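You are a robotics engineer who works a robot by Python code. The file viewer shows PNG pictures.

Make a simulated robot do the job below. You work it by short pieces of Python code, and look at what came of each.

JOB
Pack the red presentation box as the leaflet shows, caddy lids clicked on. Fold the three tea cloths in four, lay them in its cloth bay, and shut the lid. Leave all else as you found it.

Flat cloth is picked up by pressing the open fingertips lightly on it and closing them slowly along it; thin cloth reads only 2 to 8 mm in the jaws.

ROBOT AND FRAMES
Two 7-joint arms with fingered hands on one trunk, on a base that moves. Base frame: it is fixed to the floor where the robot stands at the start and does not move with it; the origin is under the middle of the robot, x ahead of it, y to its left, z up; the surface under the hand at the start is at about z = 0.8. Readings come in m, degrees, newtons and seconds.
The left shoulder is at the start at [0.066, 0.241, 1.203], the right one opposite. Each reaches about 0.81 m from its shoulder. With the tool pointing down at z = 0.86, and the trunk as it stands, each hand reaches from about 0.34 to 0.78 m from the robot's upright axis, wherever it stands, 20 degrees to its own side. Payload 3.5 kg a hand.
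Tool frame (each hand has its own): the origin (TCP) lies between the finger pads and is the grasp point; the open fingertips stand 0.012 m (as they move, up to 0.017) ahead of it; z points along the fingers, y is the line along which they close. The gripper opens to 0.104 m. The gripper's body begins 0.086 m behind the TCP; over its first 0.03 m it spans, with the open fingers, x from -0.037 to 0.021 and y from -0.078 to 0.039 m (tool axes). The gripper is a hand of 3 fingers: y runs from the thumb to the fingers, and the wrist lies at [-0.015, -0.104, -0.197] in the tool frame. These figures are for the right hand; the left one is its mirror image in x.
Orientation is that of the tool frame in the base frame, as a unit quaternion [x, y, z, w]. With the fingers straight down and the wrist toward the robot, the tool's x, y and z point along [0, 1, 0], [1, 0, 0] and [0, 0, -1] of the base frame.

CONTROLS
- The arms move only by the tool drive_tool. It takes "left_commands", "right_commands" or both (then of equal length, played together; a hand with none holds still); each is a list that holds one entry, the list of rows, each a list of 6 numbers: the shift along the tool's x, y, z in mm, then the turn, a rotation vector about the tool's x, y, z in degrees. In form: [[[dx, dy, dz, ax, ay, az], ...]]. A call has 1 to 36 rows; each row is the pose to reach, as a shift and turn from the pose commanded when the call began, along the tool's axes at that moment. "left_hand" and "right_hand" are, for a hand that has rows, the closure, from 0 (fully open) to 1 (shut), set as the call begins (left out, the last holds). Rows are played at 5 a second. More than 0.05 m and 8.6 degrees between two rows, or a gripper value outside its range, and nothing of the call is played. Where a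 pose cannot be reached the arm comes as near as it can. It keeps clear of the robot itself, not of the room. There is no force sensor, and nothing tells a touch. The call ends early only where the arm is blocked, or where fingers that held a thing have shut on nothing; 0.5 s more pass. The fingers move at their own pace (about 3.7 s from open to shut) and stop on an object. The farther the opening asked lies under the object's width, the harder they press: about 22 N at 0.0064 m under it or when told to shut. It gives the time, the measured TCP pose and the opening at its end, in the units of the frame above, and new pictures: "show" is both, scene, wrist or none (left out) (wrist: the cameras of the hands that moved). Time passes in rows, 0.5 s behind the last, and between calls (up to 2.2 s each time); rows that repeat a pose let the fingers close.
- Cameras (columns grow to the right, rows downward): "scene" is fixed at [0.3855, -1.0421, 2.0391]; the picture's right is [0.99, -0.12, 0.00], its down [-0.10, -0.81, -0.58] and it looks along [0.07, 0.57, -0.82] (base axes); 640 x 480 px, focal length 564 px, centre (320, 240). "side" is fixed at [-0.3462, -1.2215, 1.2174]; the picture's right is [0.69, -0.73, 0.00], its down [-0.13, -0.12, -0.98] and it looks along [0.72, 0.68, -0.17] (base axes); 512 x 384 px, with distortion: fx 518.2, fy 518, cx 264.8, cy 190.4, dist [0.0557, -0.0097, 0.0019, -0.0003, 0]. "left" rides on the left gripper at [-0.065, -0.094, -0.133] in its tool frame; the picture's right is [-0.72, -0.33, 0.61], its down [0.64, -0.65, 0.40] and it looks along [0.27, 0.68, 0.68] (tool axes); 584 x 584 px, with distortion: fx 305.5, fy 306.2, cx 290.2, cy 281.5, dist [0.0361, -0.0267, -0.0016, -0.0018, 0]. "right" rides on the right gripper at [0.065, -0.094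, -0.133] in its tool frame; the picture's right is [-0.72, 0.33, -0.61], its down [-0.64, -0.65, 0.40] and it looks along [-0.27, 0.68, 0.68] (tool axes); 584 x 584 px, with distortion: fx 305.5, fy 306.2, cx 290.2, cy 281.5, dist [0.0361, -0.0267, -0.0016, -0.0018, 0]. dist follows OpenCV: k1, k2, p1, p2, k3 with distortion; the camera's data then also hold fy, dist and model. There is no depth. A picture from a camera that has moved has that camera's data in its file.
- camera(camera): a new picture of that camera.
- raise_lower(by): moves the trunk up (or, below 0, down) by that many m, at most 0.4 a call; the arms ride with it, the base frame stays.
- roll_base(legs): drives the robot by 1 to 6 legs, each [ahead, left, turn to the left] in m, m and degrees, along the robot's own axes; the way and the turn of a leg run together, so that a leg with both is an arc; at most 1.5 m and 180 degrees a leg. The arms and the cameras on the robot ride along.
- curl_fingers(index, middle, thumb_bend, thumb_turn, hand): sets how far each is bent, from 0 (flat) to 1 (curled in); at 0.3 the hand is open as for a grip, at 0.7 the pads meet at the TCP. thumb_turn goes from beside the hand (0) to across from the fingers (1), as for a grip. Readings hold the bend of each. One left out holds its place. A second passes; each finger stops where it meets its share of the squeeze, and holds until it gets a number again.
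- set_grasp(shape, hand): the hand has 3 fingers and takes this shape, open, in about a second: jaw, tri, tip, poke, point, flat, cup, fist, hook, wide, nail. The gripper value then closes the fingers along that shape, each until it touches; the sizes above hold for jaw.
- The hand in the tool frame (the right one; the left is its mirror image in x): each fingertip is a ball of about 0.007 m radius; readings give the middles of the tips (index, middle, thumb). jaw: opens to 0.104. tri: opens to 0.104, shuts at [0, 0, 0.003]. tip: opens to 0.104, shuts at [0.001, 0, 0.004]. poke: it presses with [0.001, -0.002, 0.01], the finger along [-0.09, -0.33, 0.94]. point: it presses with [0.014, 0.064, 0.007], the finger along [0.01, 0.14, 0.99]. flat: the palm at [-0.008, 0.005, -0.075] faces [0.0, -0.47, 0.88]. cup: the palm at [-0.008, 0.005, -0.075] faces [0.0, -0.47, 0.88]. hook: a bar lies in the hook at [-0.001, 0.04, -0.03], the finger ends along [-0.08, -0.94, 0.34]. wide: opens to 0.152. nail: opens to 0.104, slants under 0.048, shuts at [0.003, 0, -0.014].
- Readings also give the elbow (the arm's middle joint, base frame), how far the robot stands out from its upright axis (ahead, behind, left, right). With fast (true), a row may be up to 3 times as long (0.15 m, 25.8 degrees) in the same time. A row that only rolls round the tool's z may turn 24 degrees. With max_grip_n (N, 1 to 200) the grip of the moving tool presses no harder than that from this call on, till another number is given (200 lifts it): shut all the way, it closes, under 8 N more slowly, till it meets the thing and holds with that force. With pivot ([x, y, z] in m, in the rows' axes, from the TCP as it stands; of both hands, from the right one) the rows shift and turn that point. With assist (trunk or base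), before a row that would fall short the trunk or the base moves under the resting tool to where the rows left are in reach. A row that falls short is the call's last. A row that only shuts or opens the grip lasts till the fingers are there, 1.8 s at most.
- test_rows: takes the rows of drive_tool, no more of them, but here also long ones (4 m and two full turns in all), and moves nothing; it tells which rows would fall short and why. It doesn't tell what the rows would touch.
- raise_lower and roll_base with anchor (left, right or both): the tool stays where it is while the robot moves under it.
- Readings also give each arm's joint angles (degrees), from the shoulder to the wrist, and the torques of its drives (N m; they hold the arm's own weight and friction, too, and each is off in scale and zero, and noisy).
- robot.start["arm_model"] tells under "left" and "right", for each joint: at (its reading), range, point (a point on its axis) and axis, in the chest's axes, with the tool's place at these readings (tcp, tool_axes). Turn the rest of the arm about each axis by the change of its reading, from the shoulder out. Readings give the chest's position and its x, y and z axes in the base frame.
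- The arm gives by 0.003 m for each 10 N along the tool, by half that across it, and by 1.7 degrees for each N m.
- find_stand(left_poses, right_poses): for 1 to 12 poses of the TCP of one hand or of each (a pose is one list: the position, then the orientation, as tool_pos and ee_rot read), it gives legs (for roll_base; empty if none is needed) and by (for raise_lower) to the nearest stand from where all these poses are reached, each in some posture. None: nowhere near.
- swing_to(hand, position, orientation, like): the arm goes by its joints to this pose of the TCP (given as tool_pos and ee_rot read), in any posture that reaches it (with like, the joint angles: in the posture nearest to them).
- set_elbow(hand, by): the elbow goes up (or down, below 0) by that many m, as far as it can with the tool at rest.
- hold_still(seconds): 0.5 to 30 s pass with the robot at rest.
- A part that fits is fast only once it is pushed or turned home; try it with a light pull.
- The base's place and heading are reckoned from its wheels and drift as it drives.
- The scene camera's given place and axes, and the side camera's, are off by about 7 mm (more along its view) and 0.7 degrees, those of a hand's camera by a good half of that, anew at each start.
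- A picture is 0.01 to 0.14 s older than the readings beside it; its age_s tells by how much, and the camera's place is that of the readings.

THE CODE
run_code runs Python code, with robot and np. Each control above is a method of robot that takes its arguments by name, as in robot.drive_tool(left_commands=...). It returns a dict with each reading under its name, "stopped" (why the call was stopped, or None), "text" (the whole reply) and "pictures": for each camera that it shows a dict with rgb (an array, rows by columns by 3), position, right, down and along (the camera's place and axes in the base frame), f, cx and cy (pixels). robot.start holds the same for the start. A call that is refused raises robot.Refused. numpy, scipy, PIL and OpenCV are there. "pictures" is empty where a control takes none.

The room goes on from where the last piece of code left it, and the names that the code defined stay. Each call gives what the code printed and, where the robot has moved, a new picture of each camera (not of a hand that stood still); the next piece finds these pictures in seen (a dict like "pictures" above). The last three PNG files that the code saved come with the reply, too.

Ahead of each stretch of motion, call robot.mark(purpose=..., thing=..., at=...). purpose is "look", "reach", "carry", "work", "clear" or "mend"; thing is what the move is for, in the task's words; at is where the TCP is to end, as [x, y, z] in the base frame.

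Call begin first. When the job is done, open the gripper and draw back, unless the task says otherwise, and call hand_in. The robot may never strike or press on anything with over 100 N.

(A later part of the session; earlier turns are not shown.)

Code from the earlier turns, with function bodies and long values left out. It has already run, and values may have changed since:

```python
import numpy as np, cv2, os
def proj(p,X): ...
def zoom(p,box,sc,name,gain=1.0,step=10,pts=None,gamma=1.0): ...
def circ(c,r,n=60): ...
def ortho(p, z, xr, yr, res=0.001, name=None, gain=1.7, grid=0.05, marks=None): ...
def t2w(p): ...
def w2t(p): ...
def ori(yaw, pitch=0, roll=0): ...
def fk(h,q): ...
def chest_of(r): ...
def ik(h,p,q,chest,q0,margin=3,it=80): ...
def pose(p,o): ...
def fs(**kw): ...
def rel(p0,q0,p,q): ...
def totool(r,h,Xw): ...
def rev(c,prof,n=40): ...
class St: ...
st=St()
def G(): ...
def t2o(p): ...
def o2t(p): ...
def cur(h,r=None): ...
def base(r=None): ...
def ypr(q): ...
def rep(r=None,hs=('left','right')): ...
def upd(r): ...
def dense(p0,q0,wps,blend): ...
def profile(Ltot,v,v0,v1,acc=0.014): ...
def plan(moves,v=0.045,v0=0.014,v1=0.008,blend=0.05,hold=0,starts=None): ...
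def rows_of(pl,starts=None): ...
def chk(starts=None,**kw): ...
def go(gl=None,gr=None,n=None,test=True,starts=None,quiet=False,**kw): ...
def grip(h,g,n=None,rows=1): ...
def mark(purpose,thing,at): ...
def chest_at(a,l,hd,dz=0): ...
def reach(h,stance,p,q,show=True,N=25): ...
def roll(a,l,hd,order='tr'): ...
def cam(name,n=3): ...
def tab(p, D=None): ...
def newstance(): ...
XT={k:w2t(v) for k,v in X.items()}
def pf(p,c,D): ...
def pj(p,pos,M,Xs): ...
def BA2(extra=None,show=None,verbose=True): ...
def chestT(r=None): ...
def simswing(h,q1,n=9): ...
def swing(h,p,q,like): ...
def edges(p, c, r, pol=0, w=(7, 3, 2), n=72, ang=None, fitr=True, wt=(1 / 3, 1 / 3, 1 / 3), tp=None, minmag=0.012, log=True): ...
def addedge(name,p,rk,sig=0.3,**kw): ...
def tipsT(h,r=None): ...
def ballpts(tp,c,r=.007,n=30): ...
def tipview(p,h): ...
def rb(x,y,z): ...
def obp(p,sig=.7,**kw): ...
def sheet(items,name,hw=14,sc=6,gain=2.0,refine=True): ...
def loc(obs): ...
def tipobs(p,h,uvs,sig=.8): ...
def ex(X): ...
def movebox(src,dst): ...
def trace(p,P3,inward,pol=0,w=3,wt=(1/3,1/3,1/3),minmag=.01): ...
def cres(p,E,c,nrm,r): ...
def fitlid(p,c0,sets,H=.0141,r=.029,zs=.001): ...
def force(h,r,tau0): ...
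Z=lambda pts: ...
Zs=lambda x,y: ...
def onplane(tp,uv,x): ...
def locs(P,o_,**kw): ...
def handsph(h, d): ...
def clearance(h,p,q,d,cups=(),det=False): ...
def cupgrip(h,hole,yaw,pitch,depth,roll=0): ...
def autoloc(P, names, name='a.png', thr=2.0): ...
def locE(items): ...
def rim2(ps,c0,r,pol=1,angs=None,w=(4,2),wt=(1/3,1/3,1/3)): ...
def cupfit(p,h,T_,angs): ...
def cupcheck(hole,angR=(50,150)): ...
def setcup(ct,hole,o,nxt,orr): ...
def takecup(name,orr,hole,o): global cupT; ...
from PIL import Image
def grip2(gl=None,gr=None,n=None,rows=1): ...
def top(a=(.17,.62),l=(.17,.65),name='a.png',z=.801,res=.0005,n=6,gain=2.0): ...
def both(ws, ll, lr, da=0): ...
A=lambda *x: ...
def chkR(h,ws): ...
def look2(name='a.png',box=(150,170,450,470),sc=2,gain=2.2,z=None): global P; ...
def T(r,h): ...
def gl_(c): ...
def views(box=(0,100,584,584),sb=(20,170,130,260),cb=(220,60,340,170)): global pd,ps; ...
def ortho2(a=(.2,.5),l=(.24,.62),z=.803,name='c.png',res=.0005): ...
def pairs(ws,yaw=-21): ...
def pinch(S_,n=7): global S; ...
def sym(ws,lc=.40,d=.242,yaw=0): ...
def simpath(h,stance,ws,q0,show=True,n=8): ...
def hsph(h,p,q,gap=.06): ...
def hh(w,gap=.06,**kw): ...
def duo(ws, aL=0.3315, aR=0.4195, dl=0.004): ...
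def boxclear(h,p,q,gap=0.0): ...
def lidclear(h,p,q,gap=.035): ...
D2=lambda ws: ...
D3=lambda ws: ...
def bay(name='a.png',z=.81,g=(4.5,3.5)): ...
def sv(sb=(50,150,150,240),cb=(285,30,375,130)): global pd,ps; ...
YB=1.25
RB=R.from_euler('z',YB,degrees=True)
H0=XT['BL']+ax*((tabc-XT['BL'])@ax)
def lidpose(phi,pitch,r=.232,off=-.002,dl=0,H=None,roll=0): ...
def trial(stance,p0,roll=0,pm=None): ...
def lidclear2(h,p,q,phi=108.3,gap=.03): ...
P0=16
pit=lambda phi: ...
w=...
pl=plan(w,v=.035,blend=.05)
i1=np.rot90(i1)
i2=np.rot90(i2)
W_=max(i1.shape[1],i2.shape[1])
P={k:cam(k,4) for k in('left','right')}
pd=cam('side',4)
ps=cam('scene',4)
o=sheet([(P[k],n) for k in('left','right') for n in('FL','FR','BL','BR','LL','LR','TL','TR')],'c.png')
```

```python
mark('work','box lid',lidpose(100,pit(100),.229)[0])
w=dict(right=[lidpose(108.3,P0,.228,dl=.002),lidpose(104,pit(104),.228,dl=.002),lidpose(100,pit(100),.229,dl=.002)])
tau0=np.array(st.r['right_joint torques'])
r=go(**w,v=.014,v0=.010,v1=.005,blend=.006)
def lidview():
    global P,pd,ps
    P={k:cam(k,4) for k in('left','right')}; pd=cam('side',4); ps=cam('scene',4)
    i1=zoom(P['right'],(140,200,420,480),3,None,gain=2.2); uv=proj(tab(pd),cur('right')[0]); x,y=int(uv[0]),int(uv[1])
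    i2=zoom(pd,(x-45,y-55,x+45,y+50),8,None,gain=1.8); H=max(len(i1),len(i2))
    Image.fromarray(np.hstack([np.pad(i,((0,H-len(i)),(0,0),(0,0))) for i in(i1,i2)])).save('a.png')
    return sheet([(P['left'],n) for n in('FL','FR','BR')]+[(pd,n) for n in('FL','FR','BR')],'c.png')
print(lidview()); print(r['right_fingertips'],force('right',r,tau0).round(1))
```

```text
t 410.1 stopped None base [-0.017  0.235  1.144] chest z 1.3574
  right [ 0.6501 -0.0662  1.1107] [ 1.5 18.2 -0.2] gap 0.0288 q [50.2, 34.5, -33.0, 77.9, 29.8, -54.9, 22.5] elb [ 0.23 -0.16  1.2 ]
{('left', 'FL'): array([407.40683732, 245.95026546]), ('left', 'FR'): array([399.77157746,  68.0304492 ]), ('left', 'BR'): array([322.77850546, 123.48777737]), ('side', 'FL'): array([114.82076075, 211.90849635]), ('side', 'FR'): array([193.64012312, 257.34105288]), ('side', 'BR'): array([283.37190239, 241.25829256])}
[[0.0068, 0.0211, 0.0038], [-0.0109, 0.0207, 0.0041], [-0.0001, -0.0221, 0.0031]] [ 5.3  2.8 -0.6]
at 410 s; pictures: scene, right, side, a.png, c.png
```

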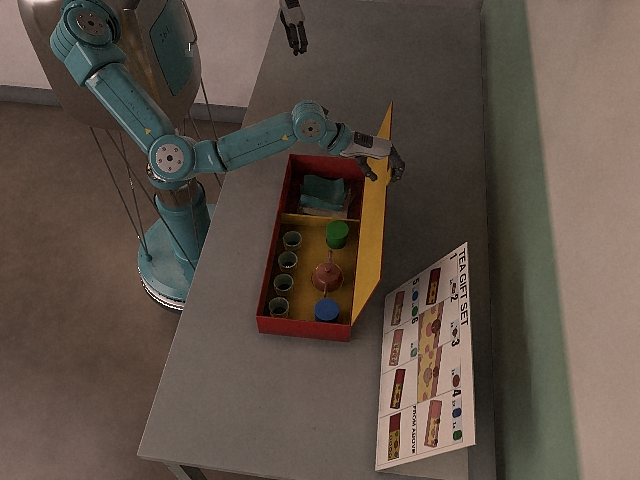

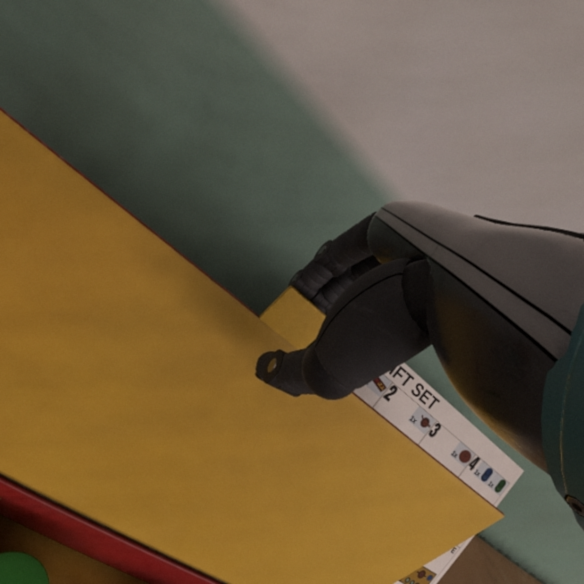

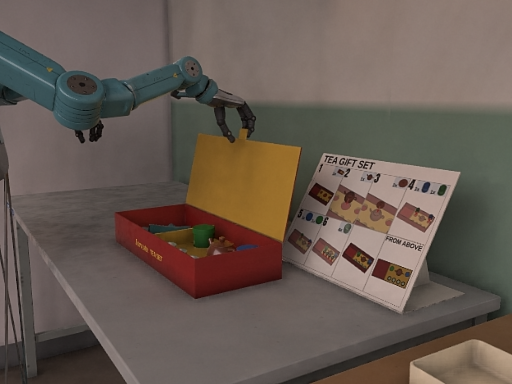

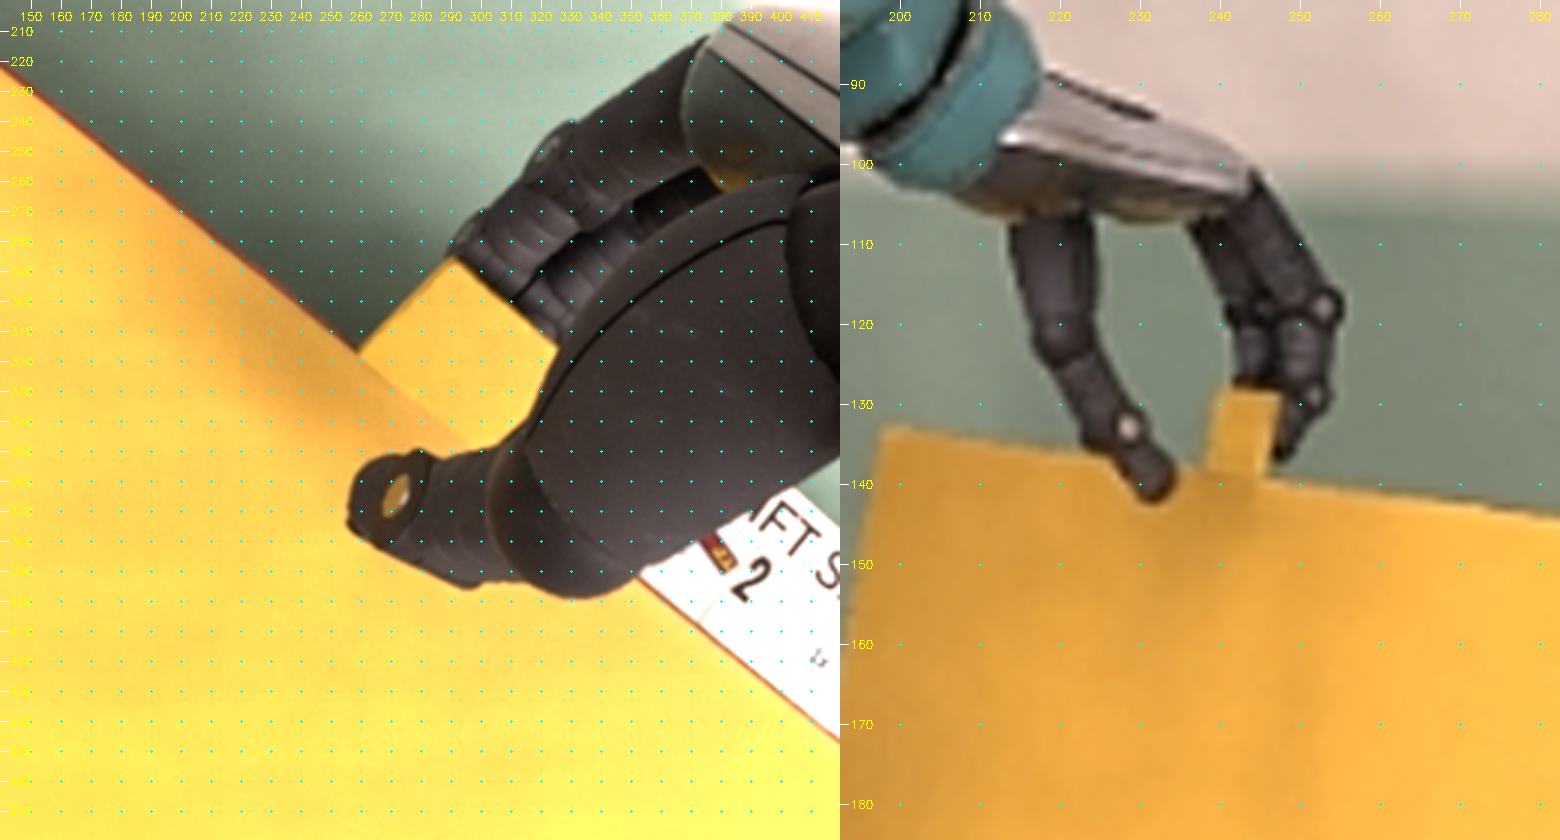

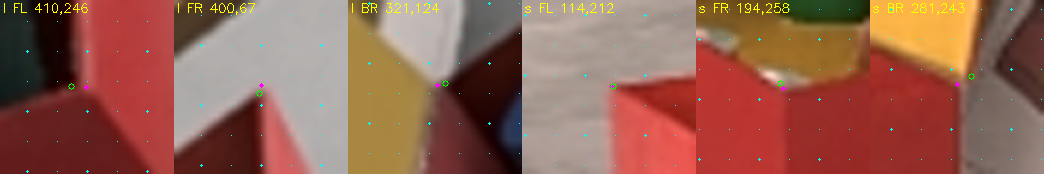

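```python
rr_=lambda phi:np.interp(phi,[0,14,36,60,100],[.2262,.227,.229,.231,.229])
w=dict(right=[lidpose(p,pit(p),rr_(p),dl=.002) for p in np.linspace(96,14,15)])
mark('work','box lid',w['right'][-1][0])
chk(**w,v=.02,v0=.008,v1=.008,blend=.008)
r=go(**w,v=.02,v0=.008,v1=.008,blend=.008)
print(lidview()); print(r['right_fingertips'],tipsT('right').round(4))
```

```text
rows 19 every row is in reach
right fingertips at the last pose, as now bent (base frame): [[0.374, -0.152, 0.956], [0.37, -0.169, 0.956], [0.343, -0.151, 0.925]]
t 414.3 stopped None base [-0.017  0.235  1.144] chest z 1.357
  right [ 0.3884 -0.0708  0.9431] [ 1.3 46.2  0.2] gap 0.0267 q [-25.6, 11.1, 7.7, 106.2, -39.8, 5.9, 52.8] elb [-0.09 -0.07  1.08]
{('left', 'FL'): array([408.23259273, 245.57449356]), ('left', 'FR'): array([394.01036004,  58.8567264 ]), ('left', 'BR'): array([320.51400284, 122.48994138]), ('side', 'FL'): array([117.10916778, 211.50240205]), ('side', 'FR'): array([192.4458169 , 255.80343485]), ('side', 'BR'): array([282.31781883, 241.26968293])}
[[0.0068, 0.0211, 0.0038], [-0.0109, 0.0207, 0.0041], [-0.0014, -0.0212, 0.0028]] [[ 0.4056 -0.0636  0.9557]
 [ 0.4059 -0.0813  0.9552]
 [ 0.3758 -0.0724  0.9259]]
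at 414 s; pictures: scene, right, side, a.png, c.png
```

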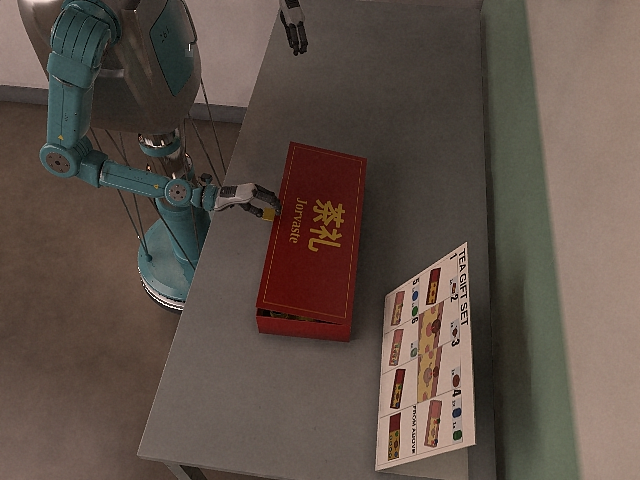

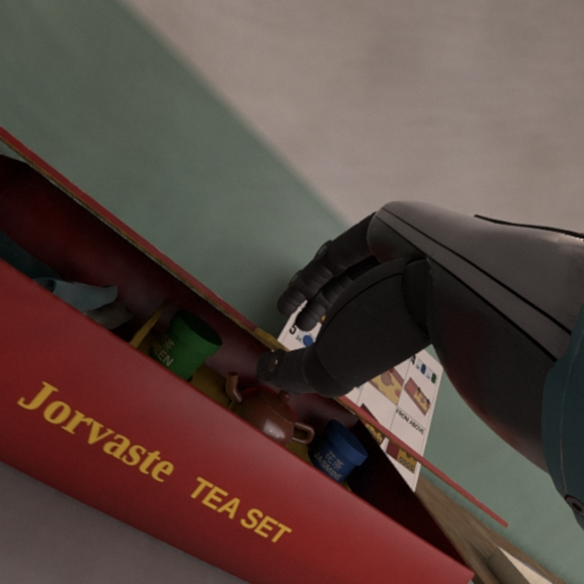

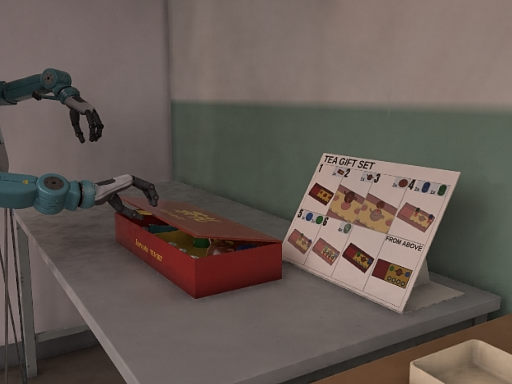

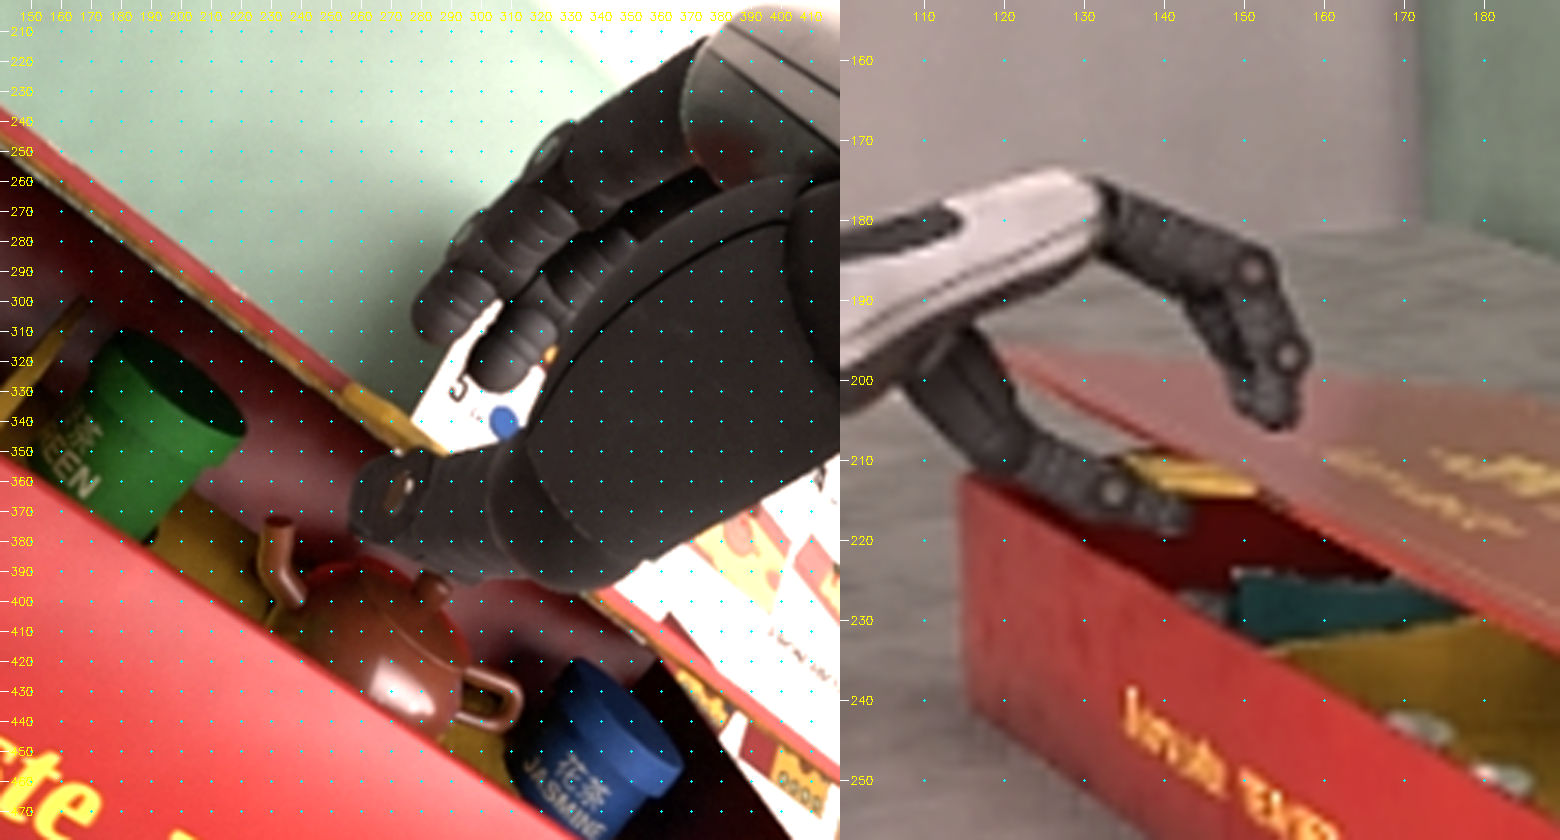

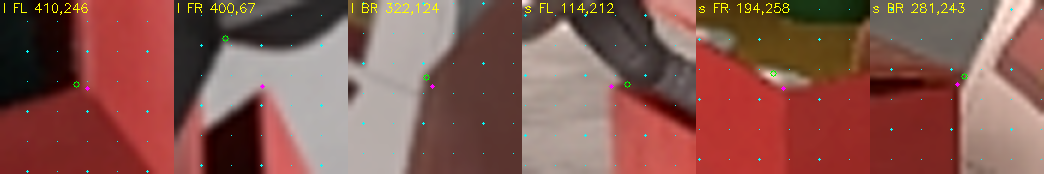

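```python
w=dict(right=[lidpose(9,49,.2268,dl=.002),lidpose(4,52,.2265,dl=.002),(A(.3830,-.072,.8805),ori(YB,53))])
mark('work','box lid',w['right'][-1][0])
chk(**w,v=.007,v0=.005,v1=.003,blend=.008)
tau0=np.array(st.r['right_joint torques'])
r=go(**w,v=.007,v0=.005,v1=.003,blend=.008)
print(lidview()); print(r['right_fingertips'],tipsT('right').round(4),force('right',r,tau0).round(1))
zoom(pd,(105,185,295,305),8,'b.png',gain=1.9,step=0);
```

```text
rows 10 every row is in reach
right fingertips at the last pose, as now bent (base frame): [[0.367, -0.152, 0.895], [0.363, -0.168, 0.895], [0.34, -0.153, 0.862]]
t 417.0 stopped None base [-0.017  0.235  1.144] chest z 1.3573
  right [ 0.383  -0.0716  0.8825] [ 0.9 53.5  0.3] gap 0.0294 q [-18.0, -0.8, 17.8, 83.3, -32.7, 32.8, 34.3] elb [-0.06 -0.01  1.06]
{('left', 'FL'): array([409.68383142, 245.46573181]), ('left', 'FR'): array([388.06069356,  62.51230203]), ('left', 'BR'): array([320.92725589, 122.59398384]), ('side', 'FL'): array([111.96150781, 220.09174734]), ('side', 'FR'): array([194.96603203, 256.31478981]), ('side', 'BR'): array([282.57849166, 240.65613535])}
[[0.0068, 0.0211, 0.0038], [-0.0112, 0.0221, 0.0039], [0.0005, -0.022, 0.0033]] [[ 0.3985 -0.0645  0.8972]
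 [ 0.3995 -0.0825  0.8979]
 [ 0.3726 -0.0712  0.8629]] [-1.4 -2.   4.7]
at 417 s; pictures: scene, right, side, a.png, c.png, b.png
```

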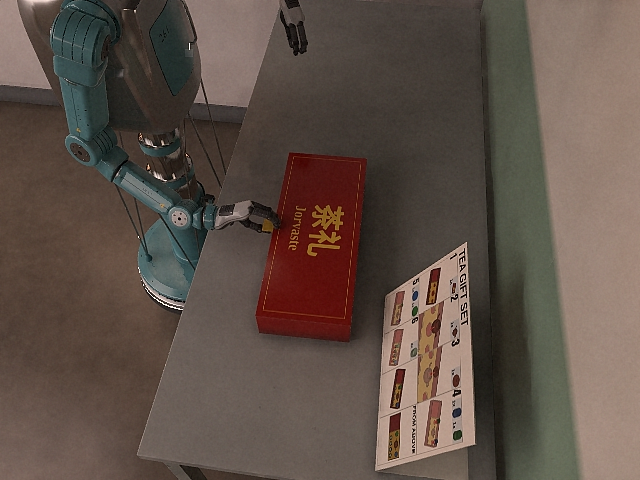

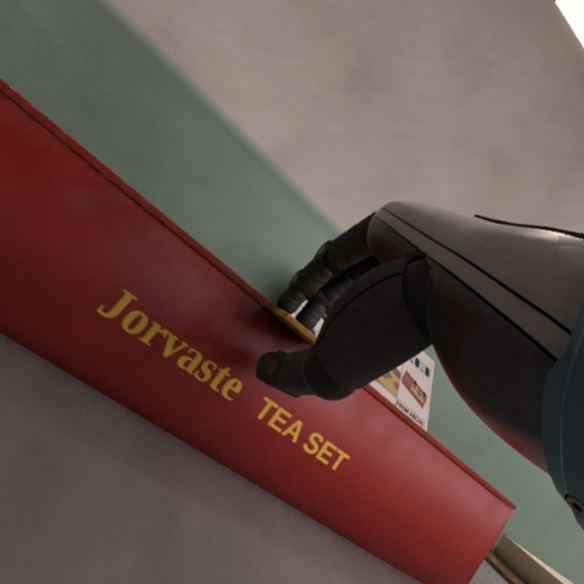

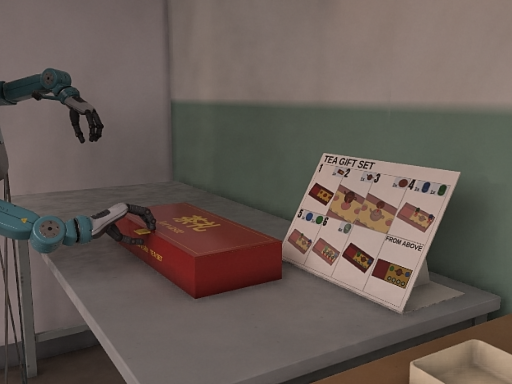

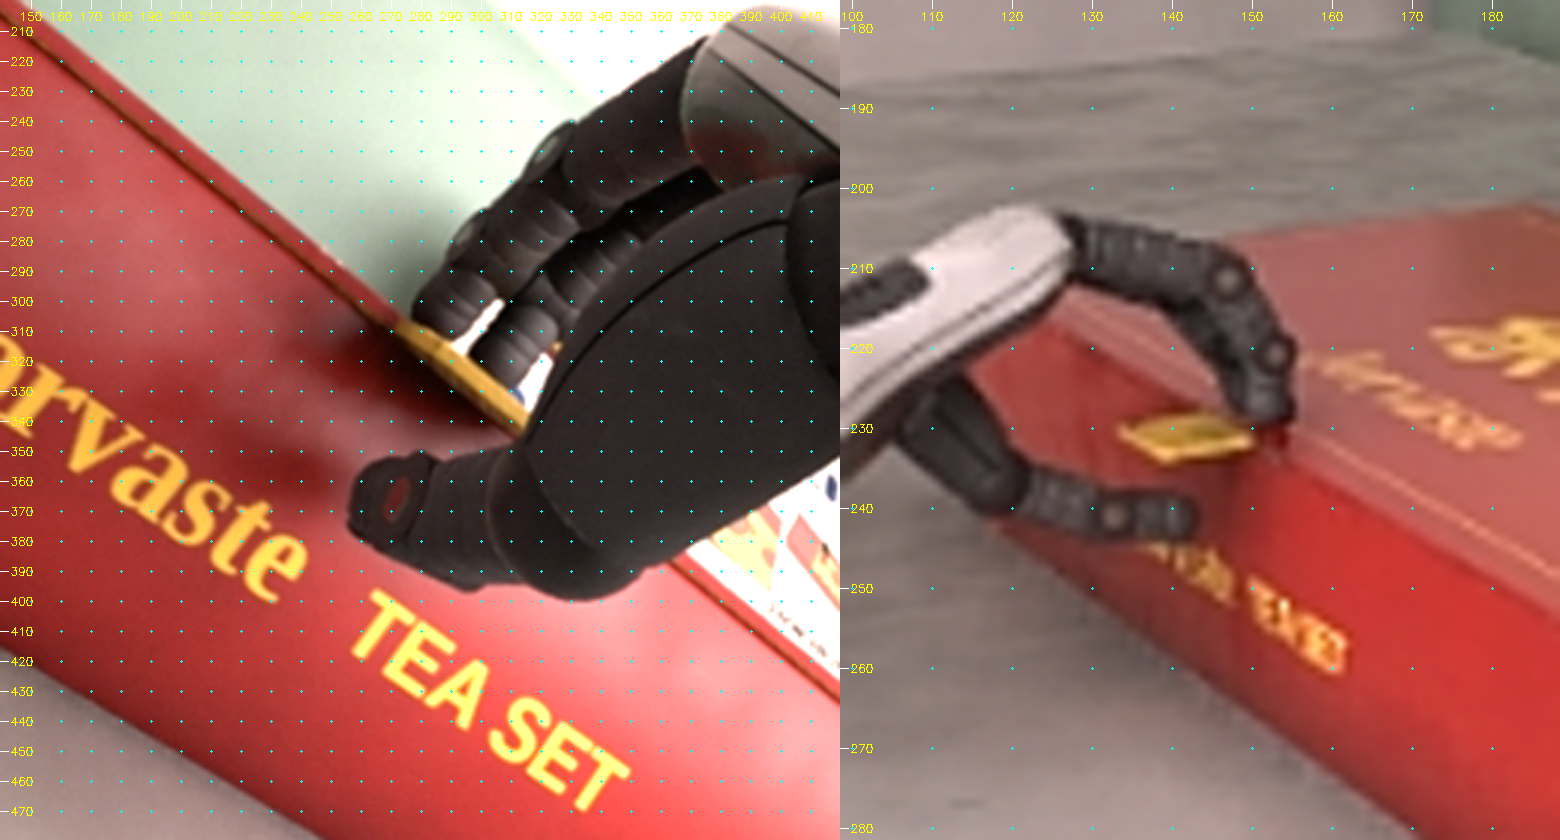

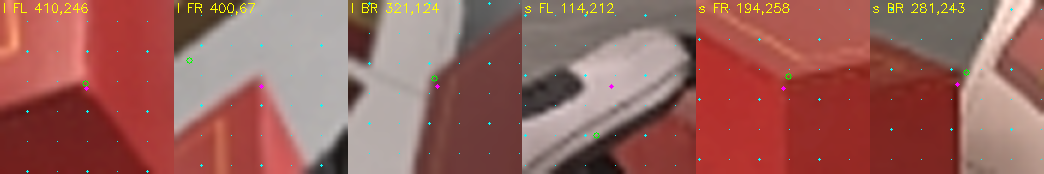

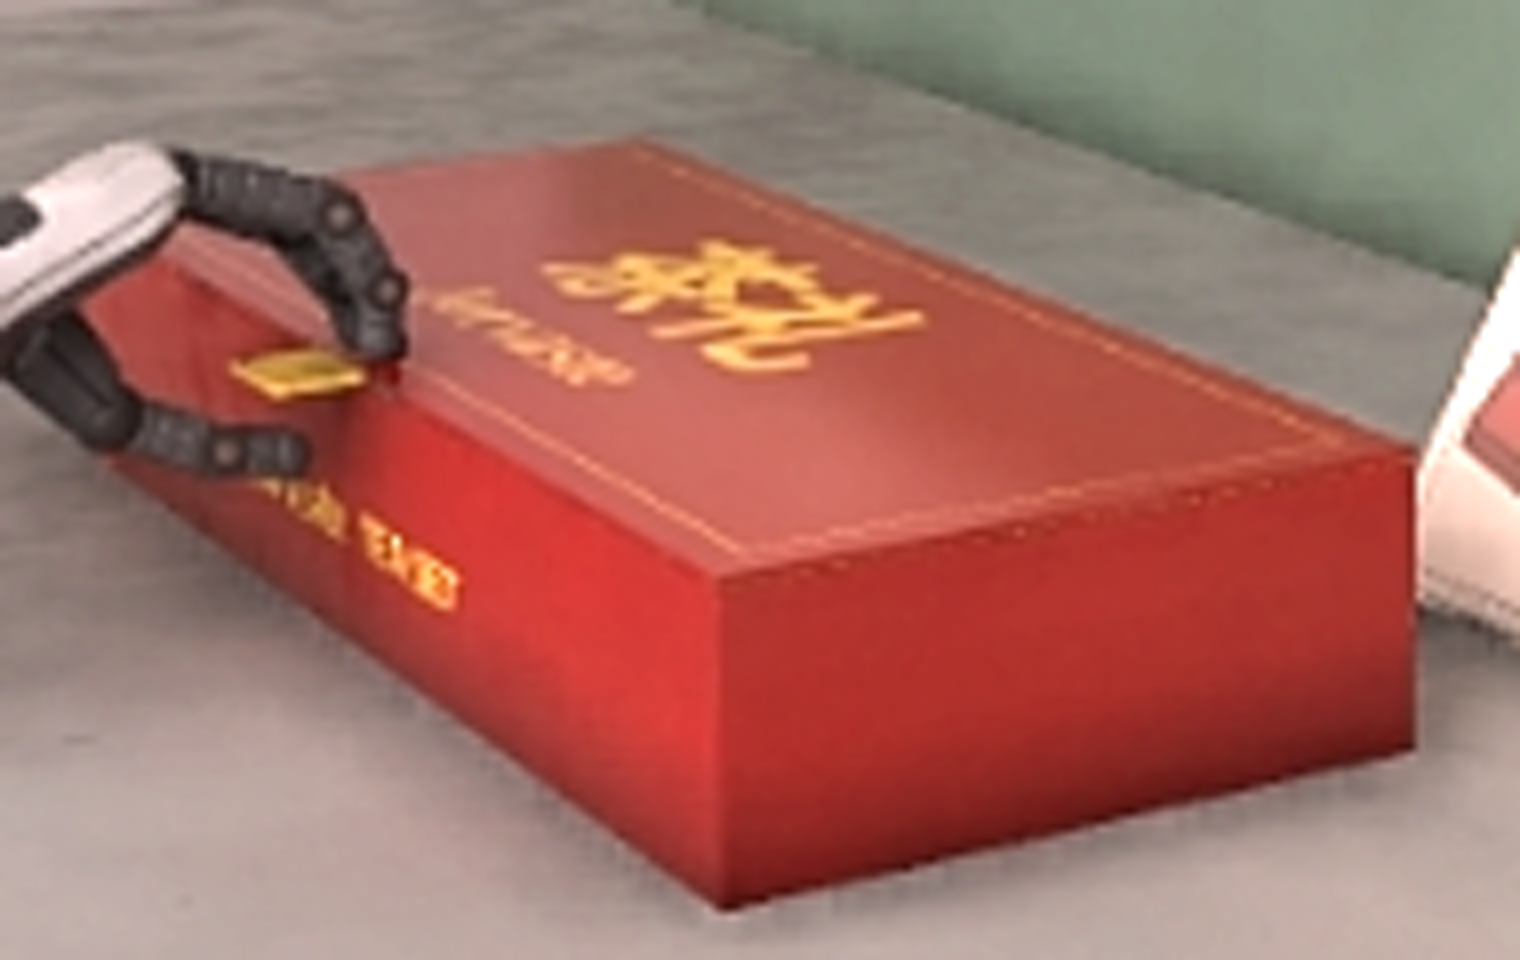

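```python
pl_,ql_=cur('left')
w=dict(right=[(A(.376,-.072,.889),ori(YB,53)),(A(.325,-.078,.897),ori(YB,51)),(A(.285,-.11,.985),ori(YB,40))],left=[(pl_+A(-.03,.01,.01),ql_)])
mark('clear','box lid',(0.285,-0.11,0.985))
chk(**w,v=.018,v0=.006,v1=.006,blend=.03)
r=go(**w,v=.018,v0=.006,v1=.006,blend=.03,gl=0,gr=0)
P={k:cam(k,4) for k in('left','right')}; pd=cam('side',6); ps=cam('scene',6)
zoom(pd,(105,185,295,305),8,'b.png',gain=1.9,step=0)
Image.fromarray(np.hstack([np.clip(P[k]['rgb']*2.0,0,255).astype(np.uint8) for k in('left','right')])).save('a.png')
s0=robot.start['pictures']
Image.fromarray(np.hstack([np.clip(x['rgb']*1.6,0,255).astype(np.uint8) for x in(s0['scene'],ps)])).save('c.png')
```

```text
rows 11 every row is in reach
left fingertips at the last pose, as now bent (base frame): [[0.427, 0.302, 1.089], [0.443, 0.307, 1.089], [0.419, 0.344, 1.084]]
right fingertips at the last pose, as now bent (base frame): [[0.266, -0.166, 0.994], [0.263, -0.183, 0.995], [0.232, -0.165, 0.968]]
t 419.6 stopped None base [-0.017  0.235  1.144] chest z 1.3573
  left [0.3415 0.4093 1.09  ] [-58.5   8.3  -0.2] gap 0.1006 q [30.8, 62.2, -38.6, 130.6, 72.0, -55.6, -6.3] elb [0.1  0.73 1.23]
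  right [ 0.2862 -0.1094  0.9845] [ 1.1 39.5  0. ] gap 0.1002 q [-49.6, 20.1, 15.2, 125.4, -27.8, 0.3, 52.8] elb [-0.18 -0.12  1.16]
at 420 s; pictures: scene, right, left, side, b.png, a.png, c.png
```

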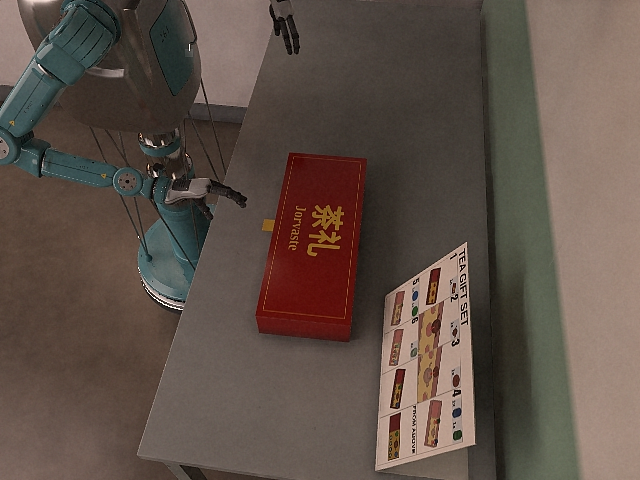

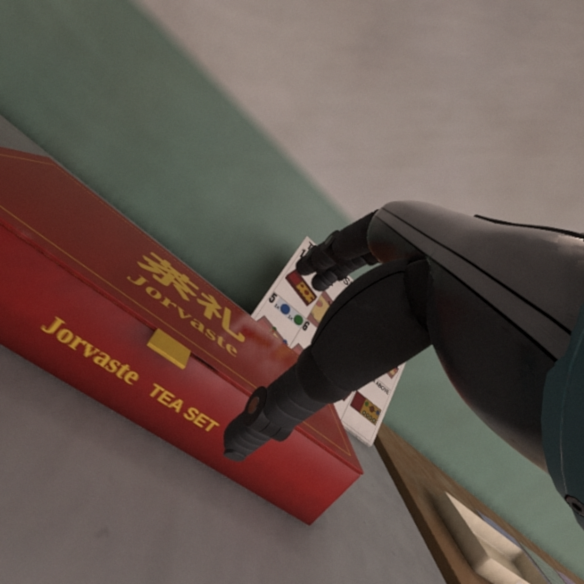

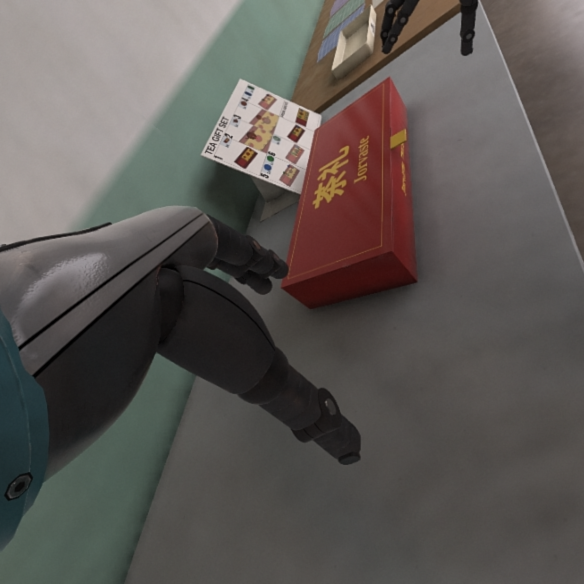

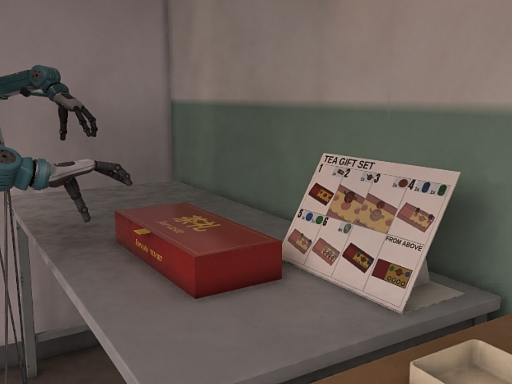

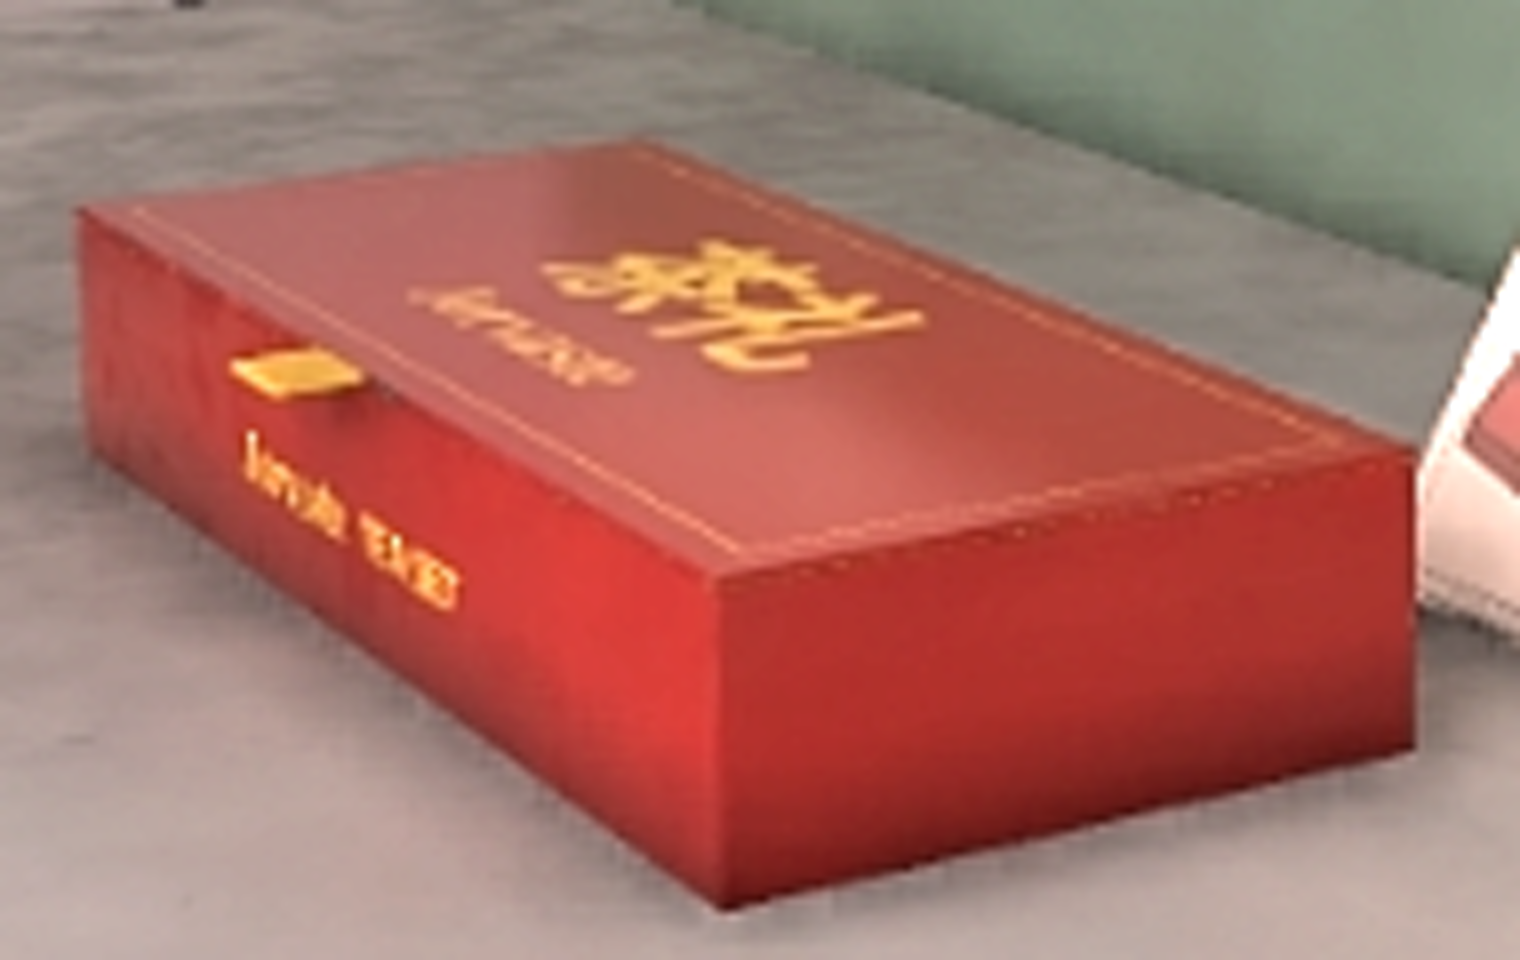

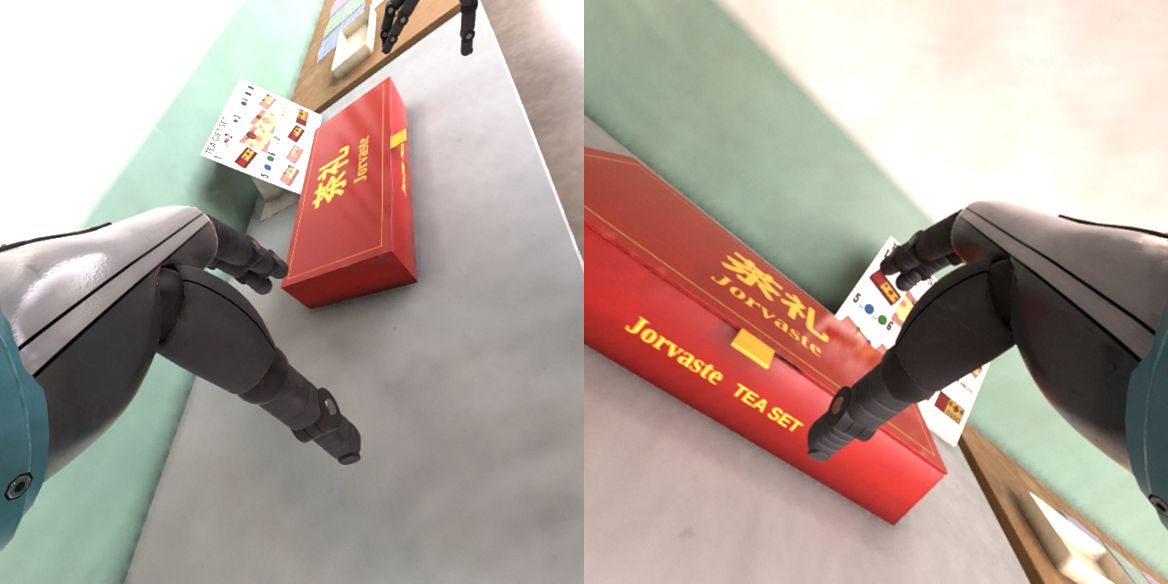

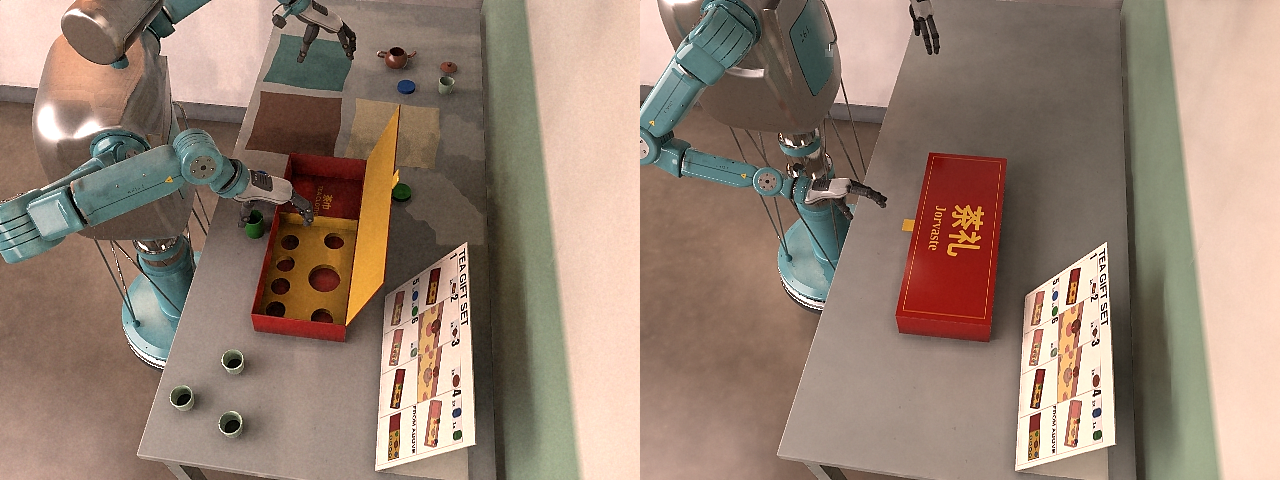

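Request:
hand_in()

```text
Handed in.
```

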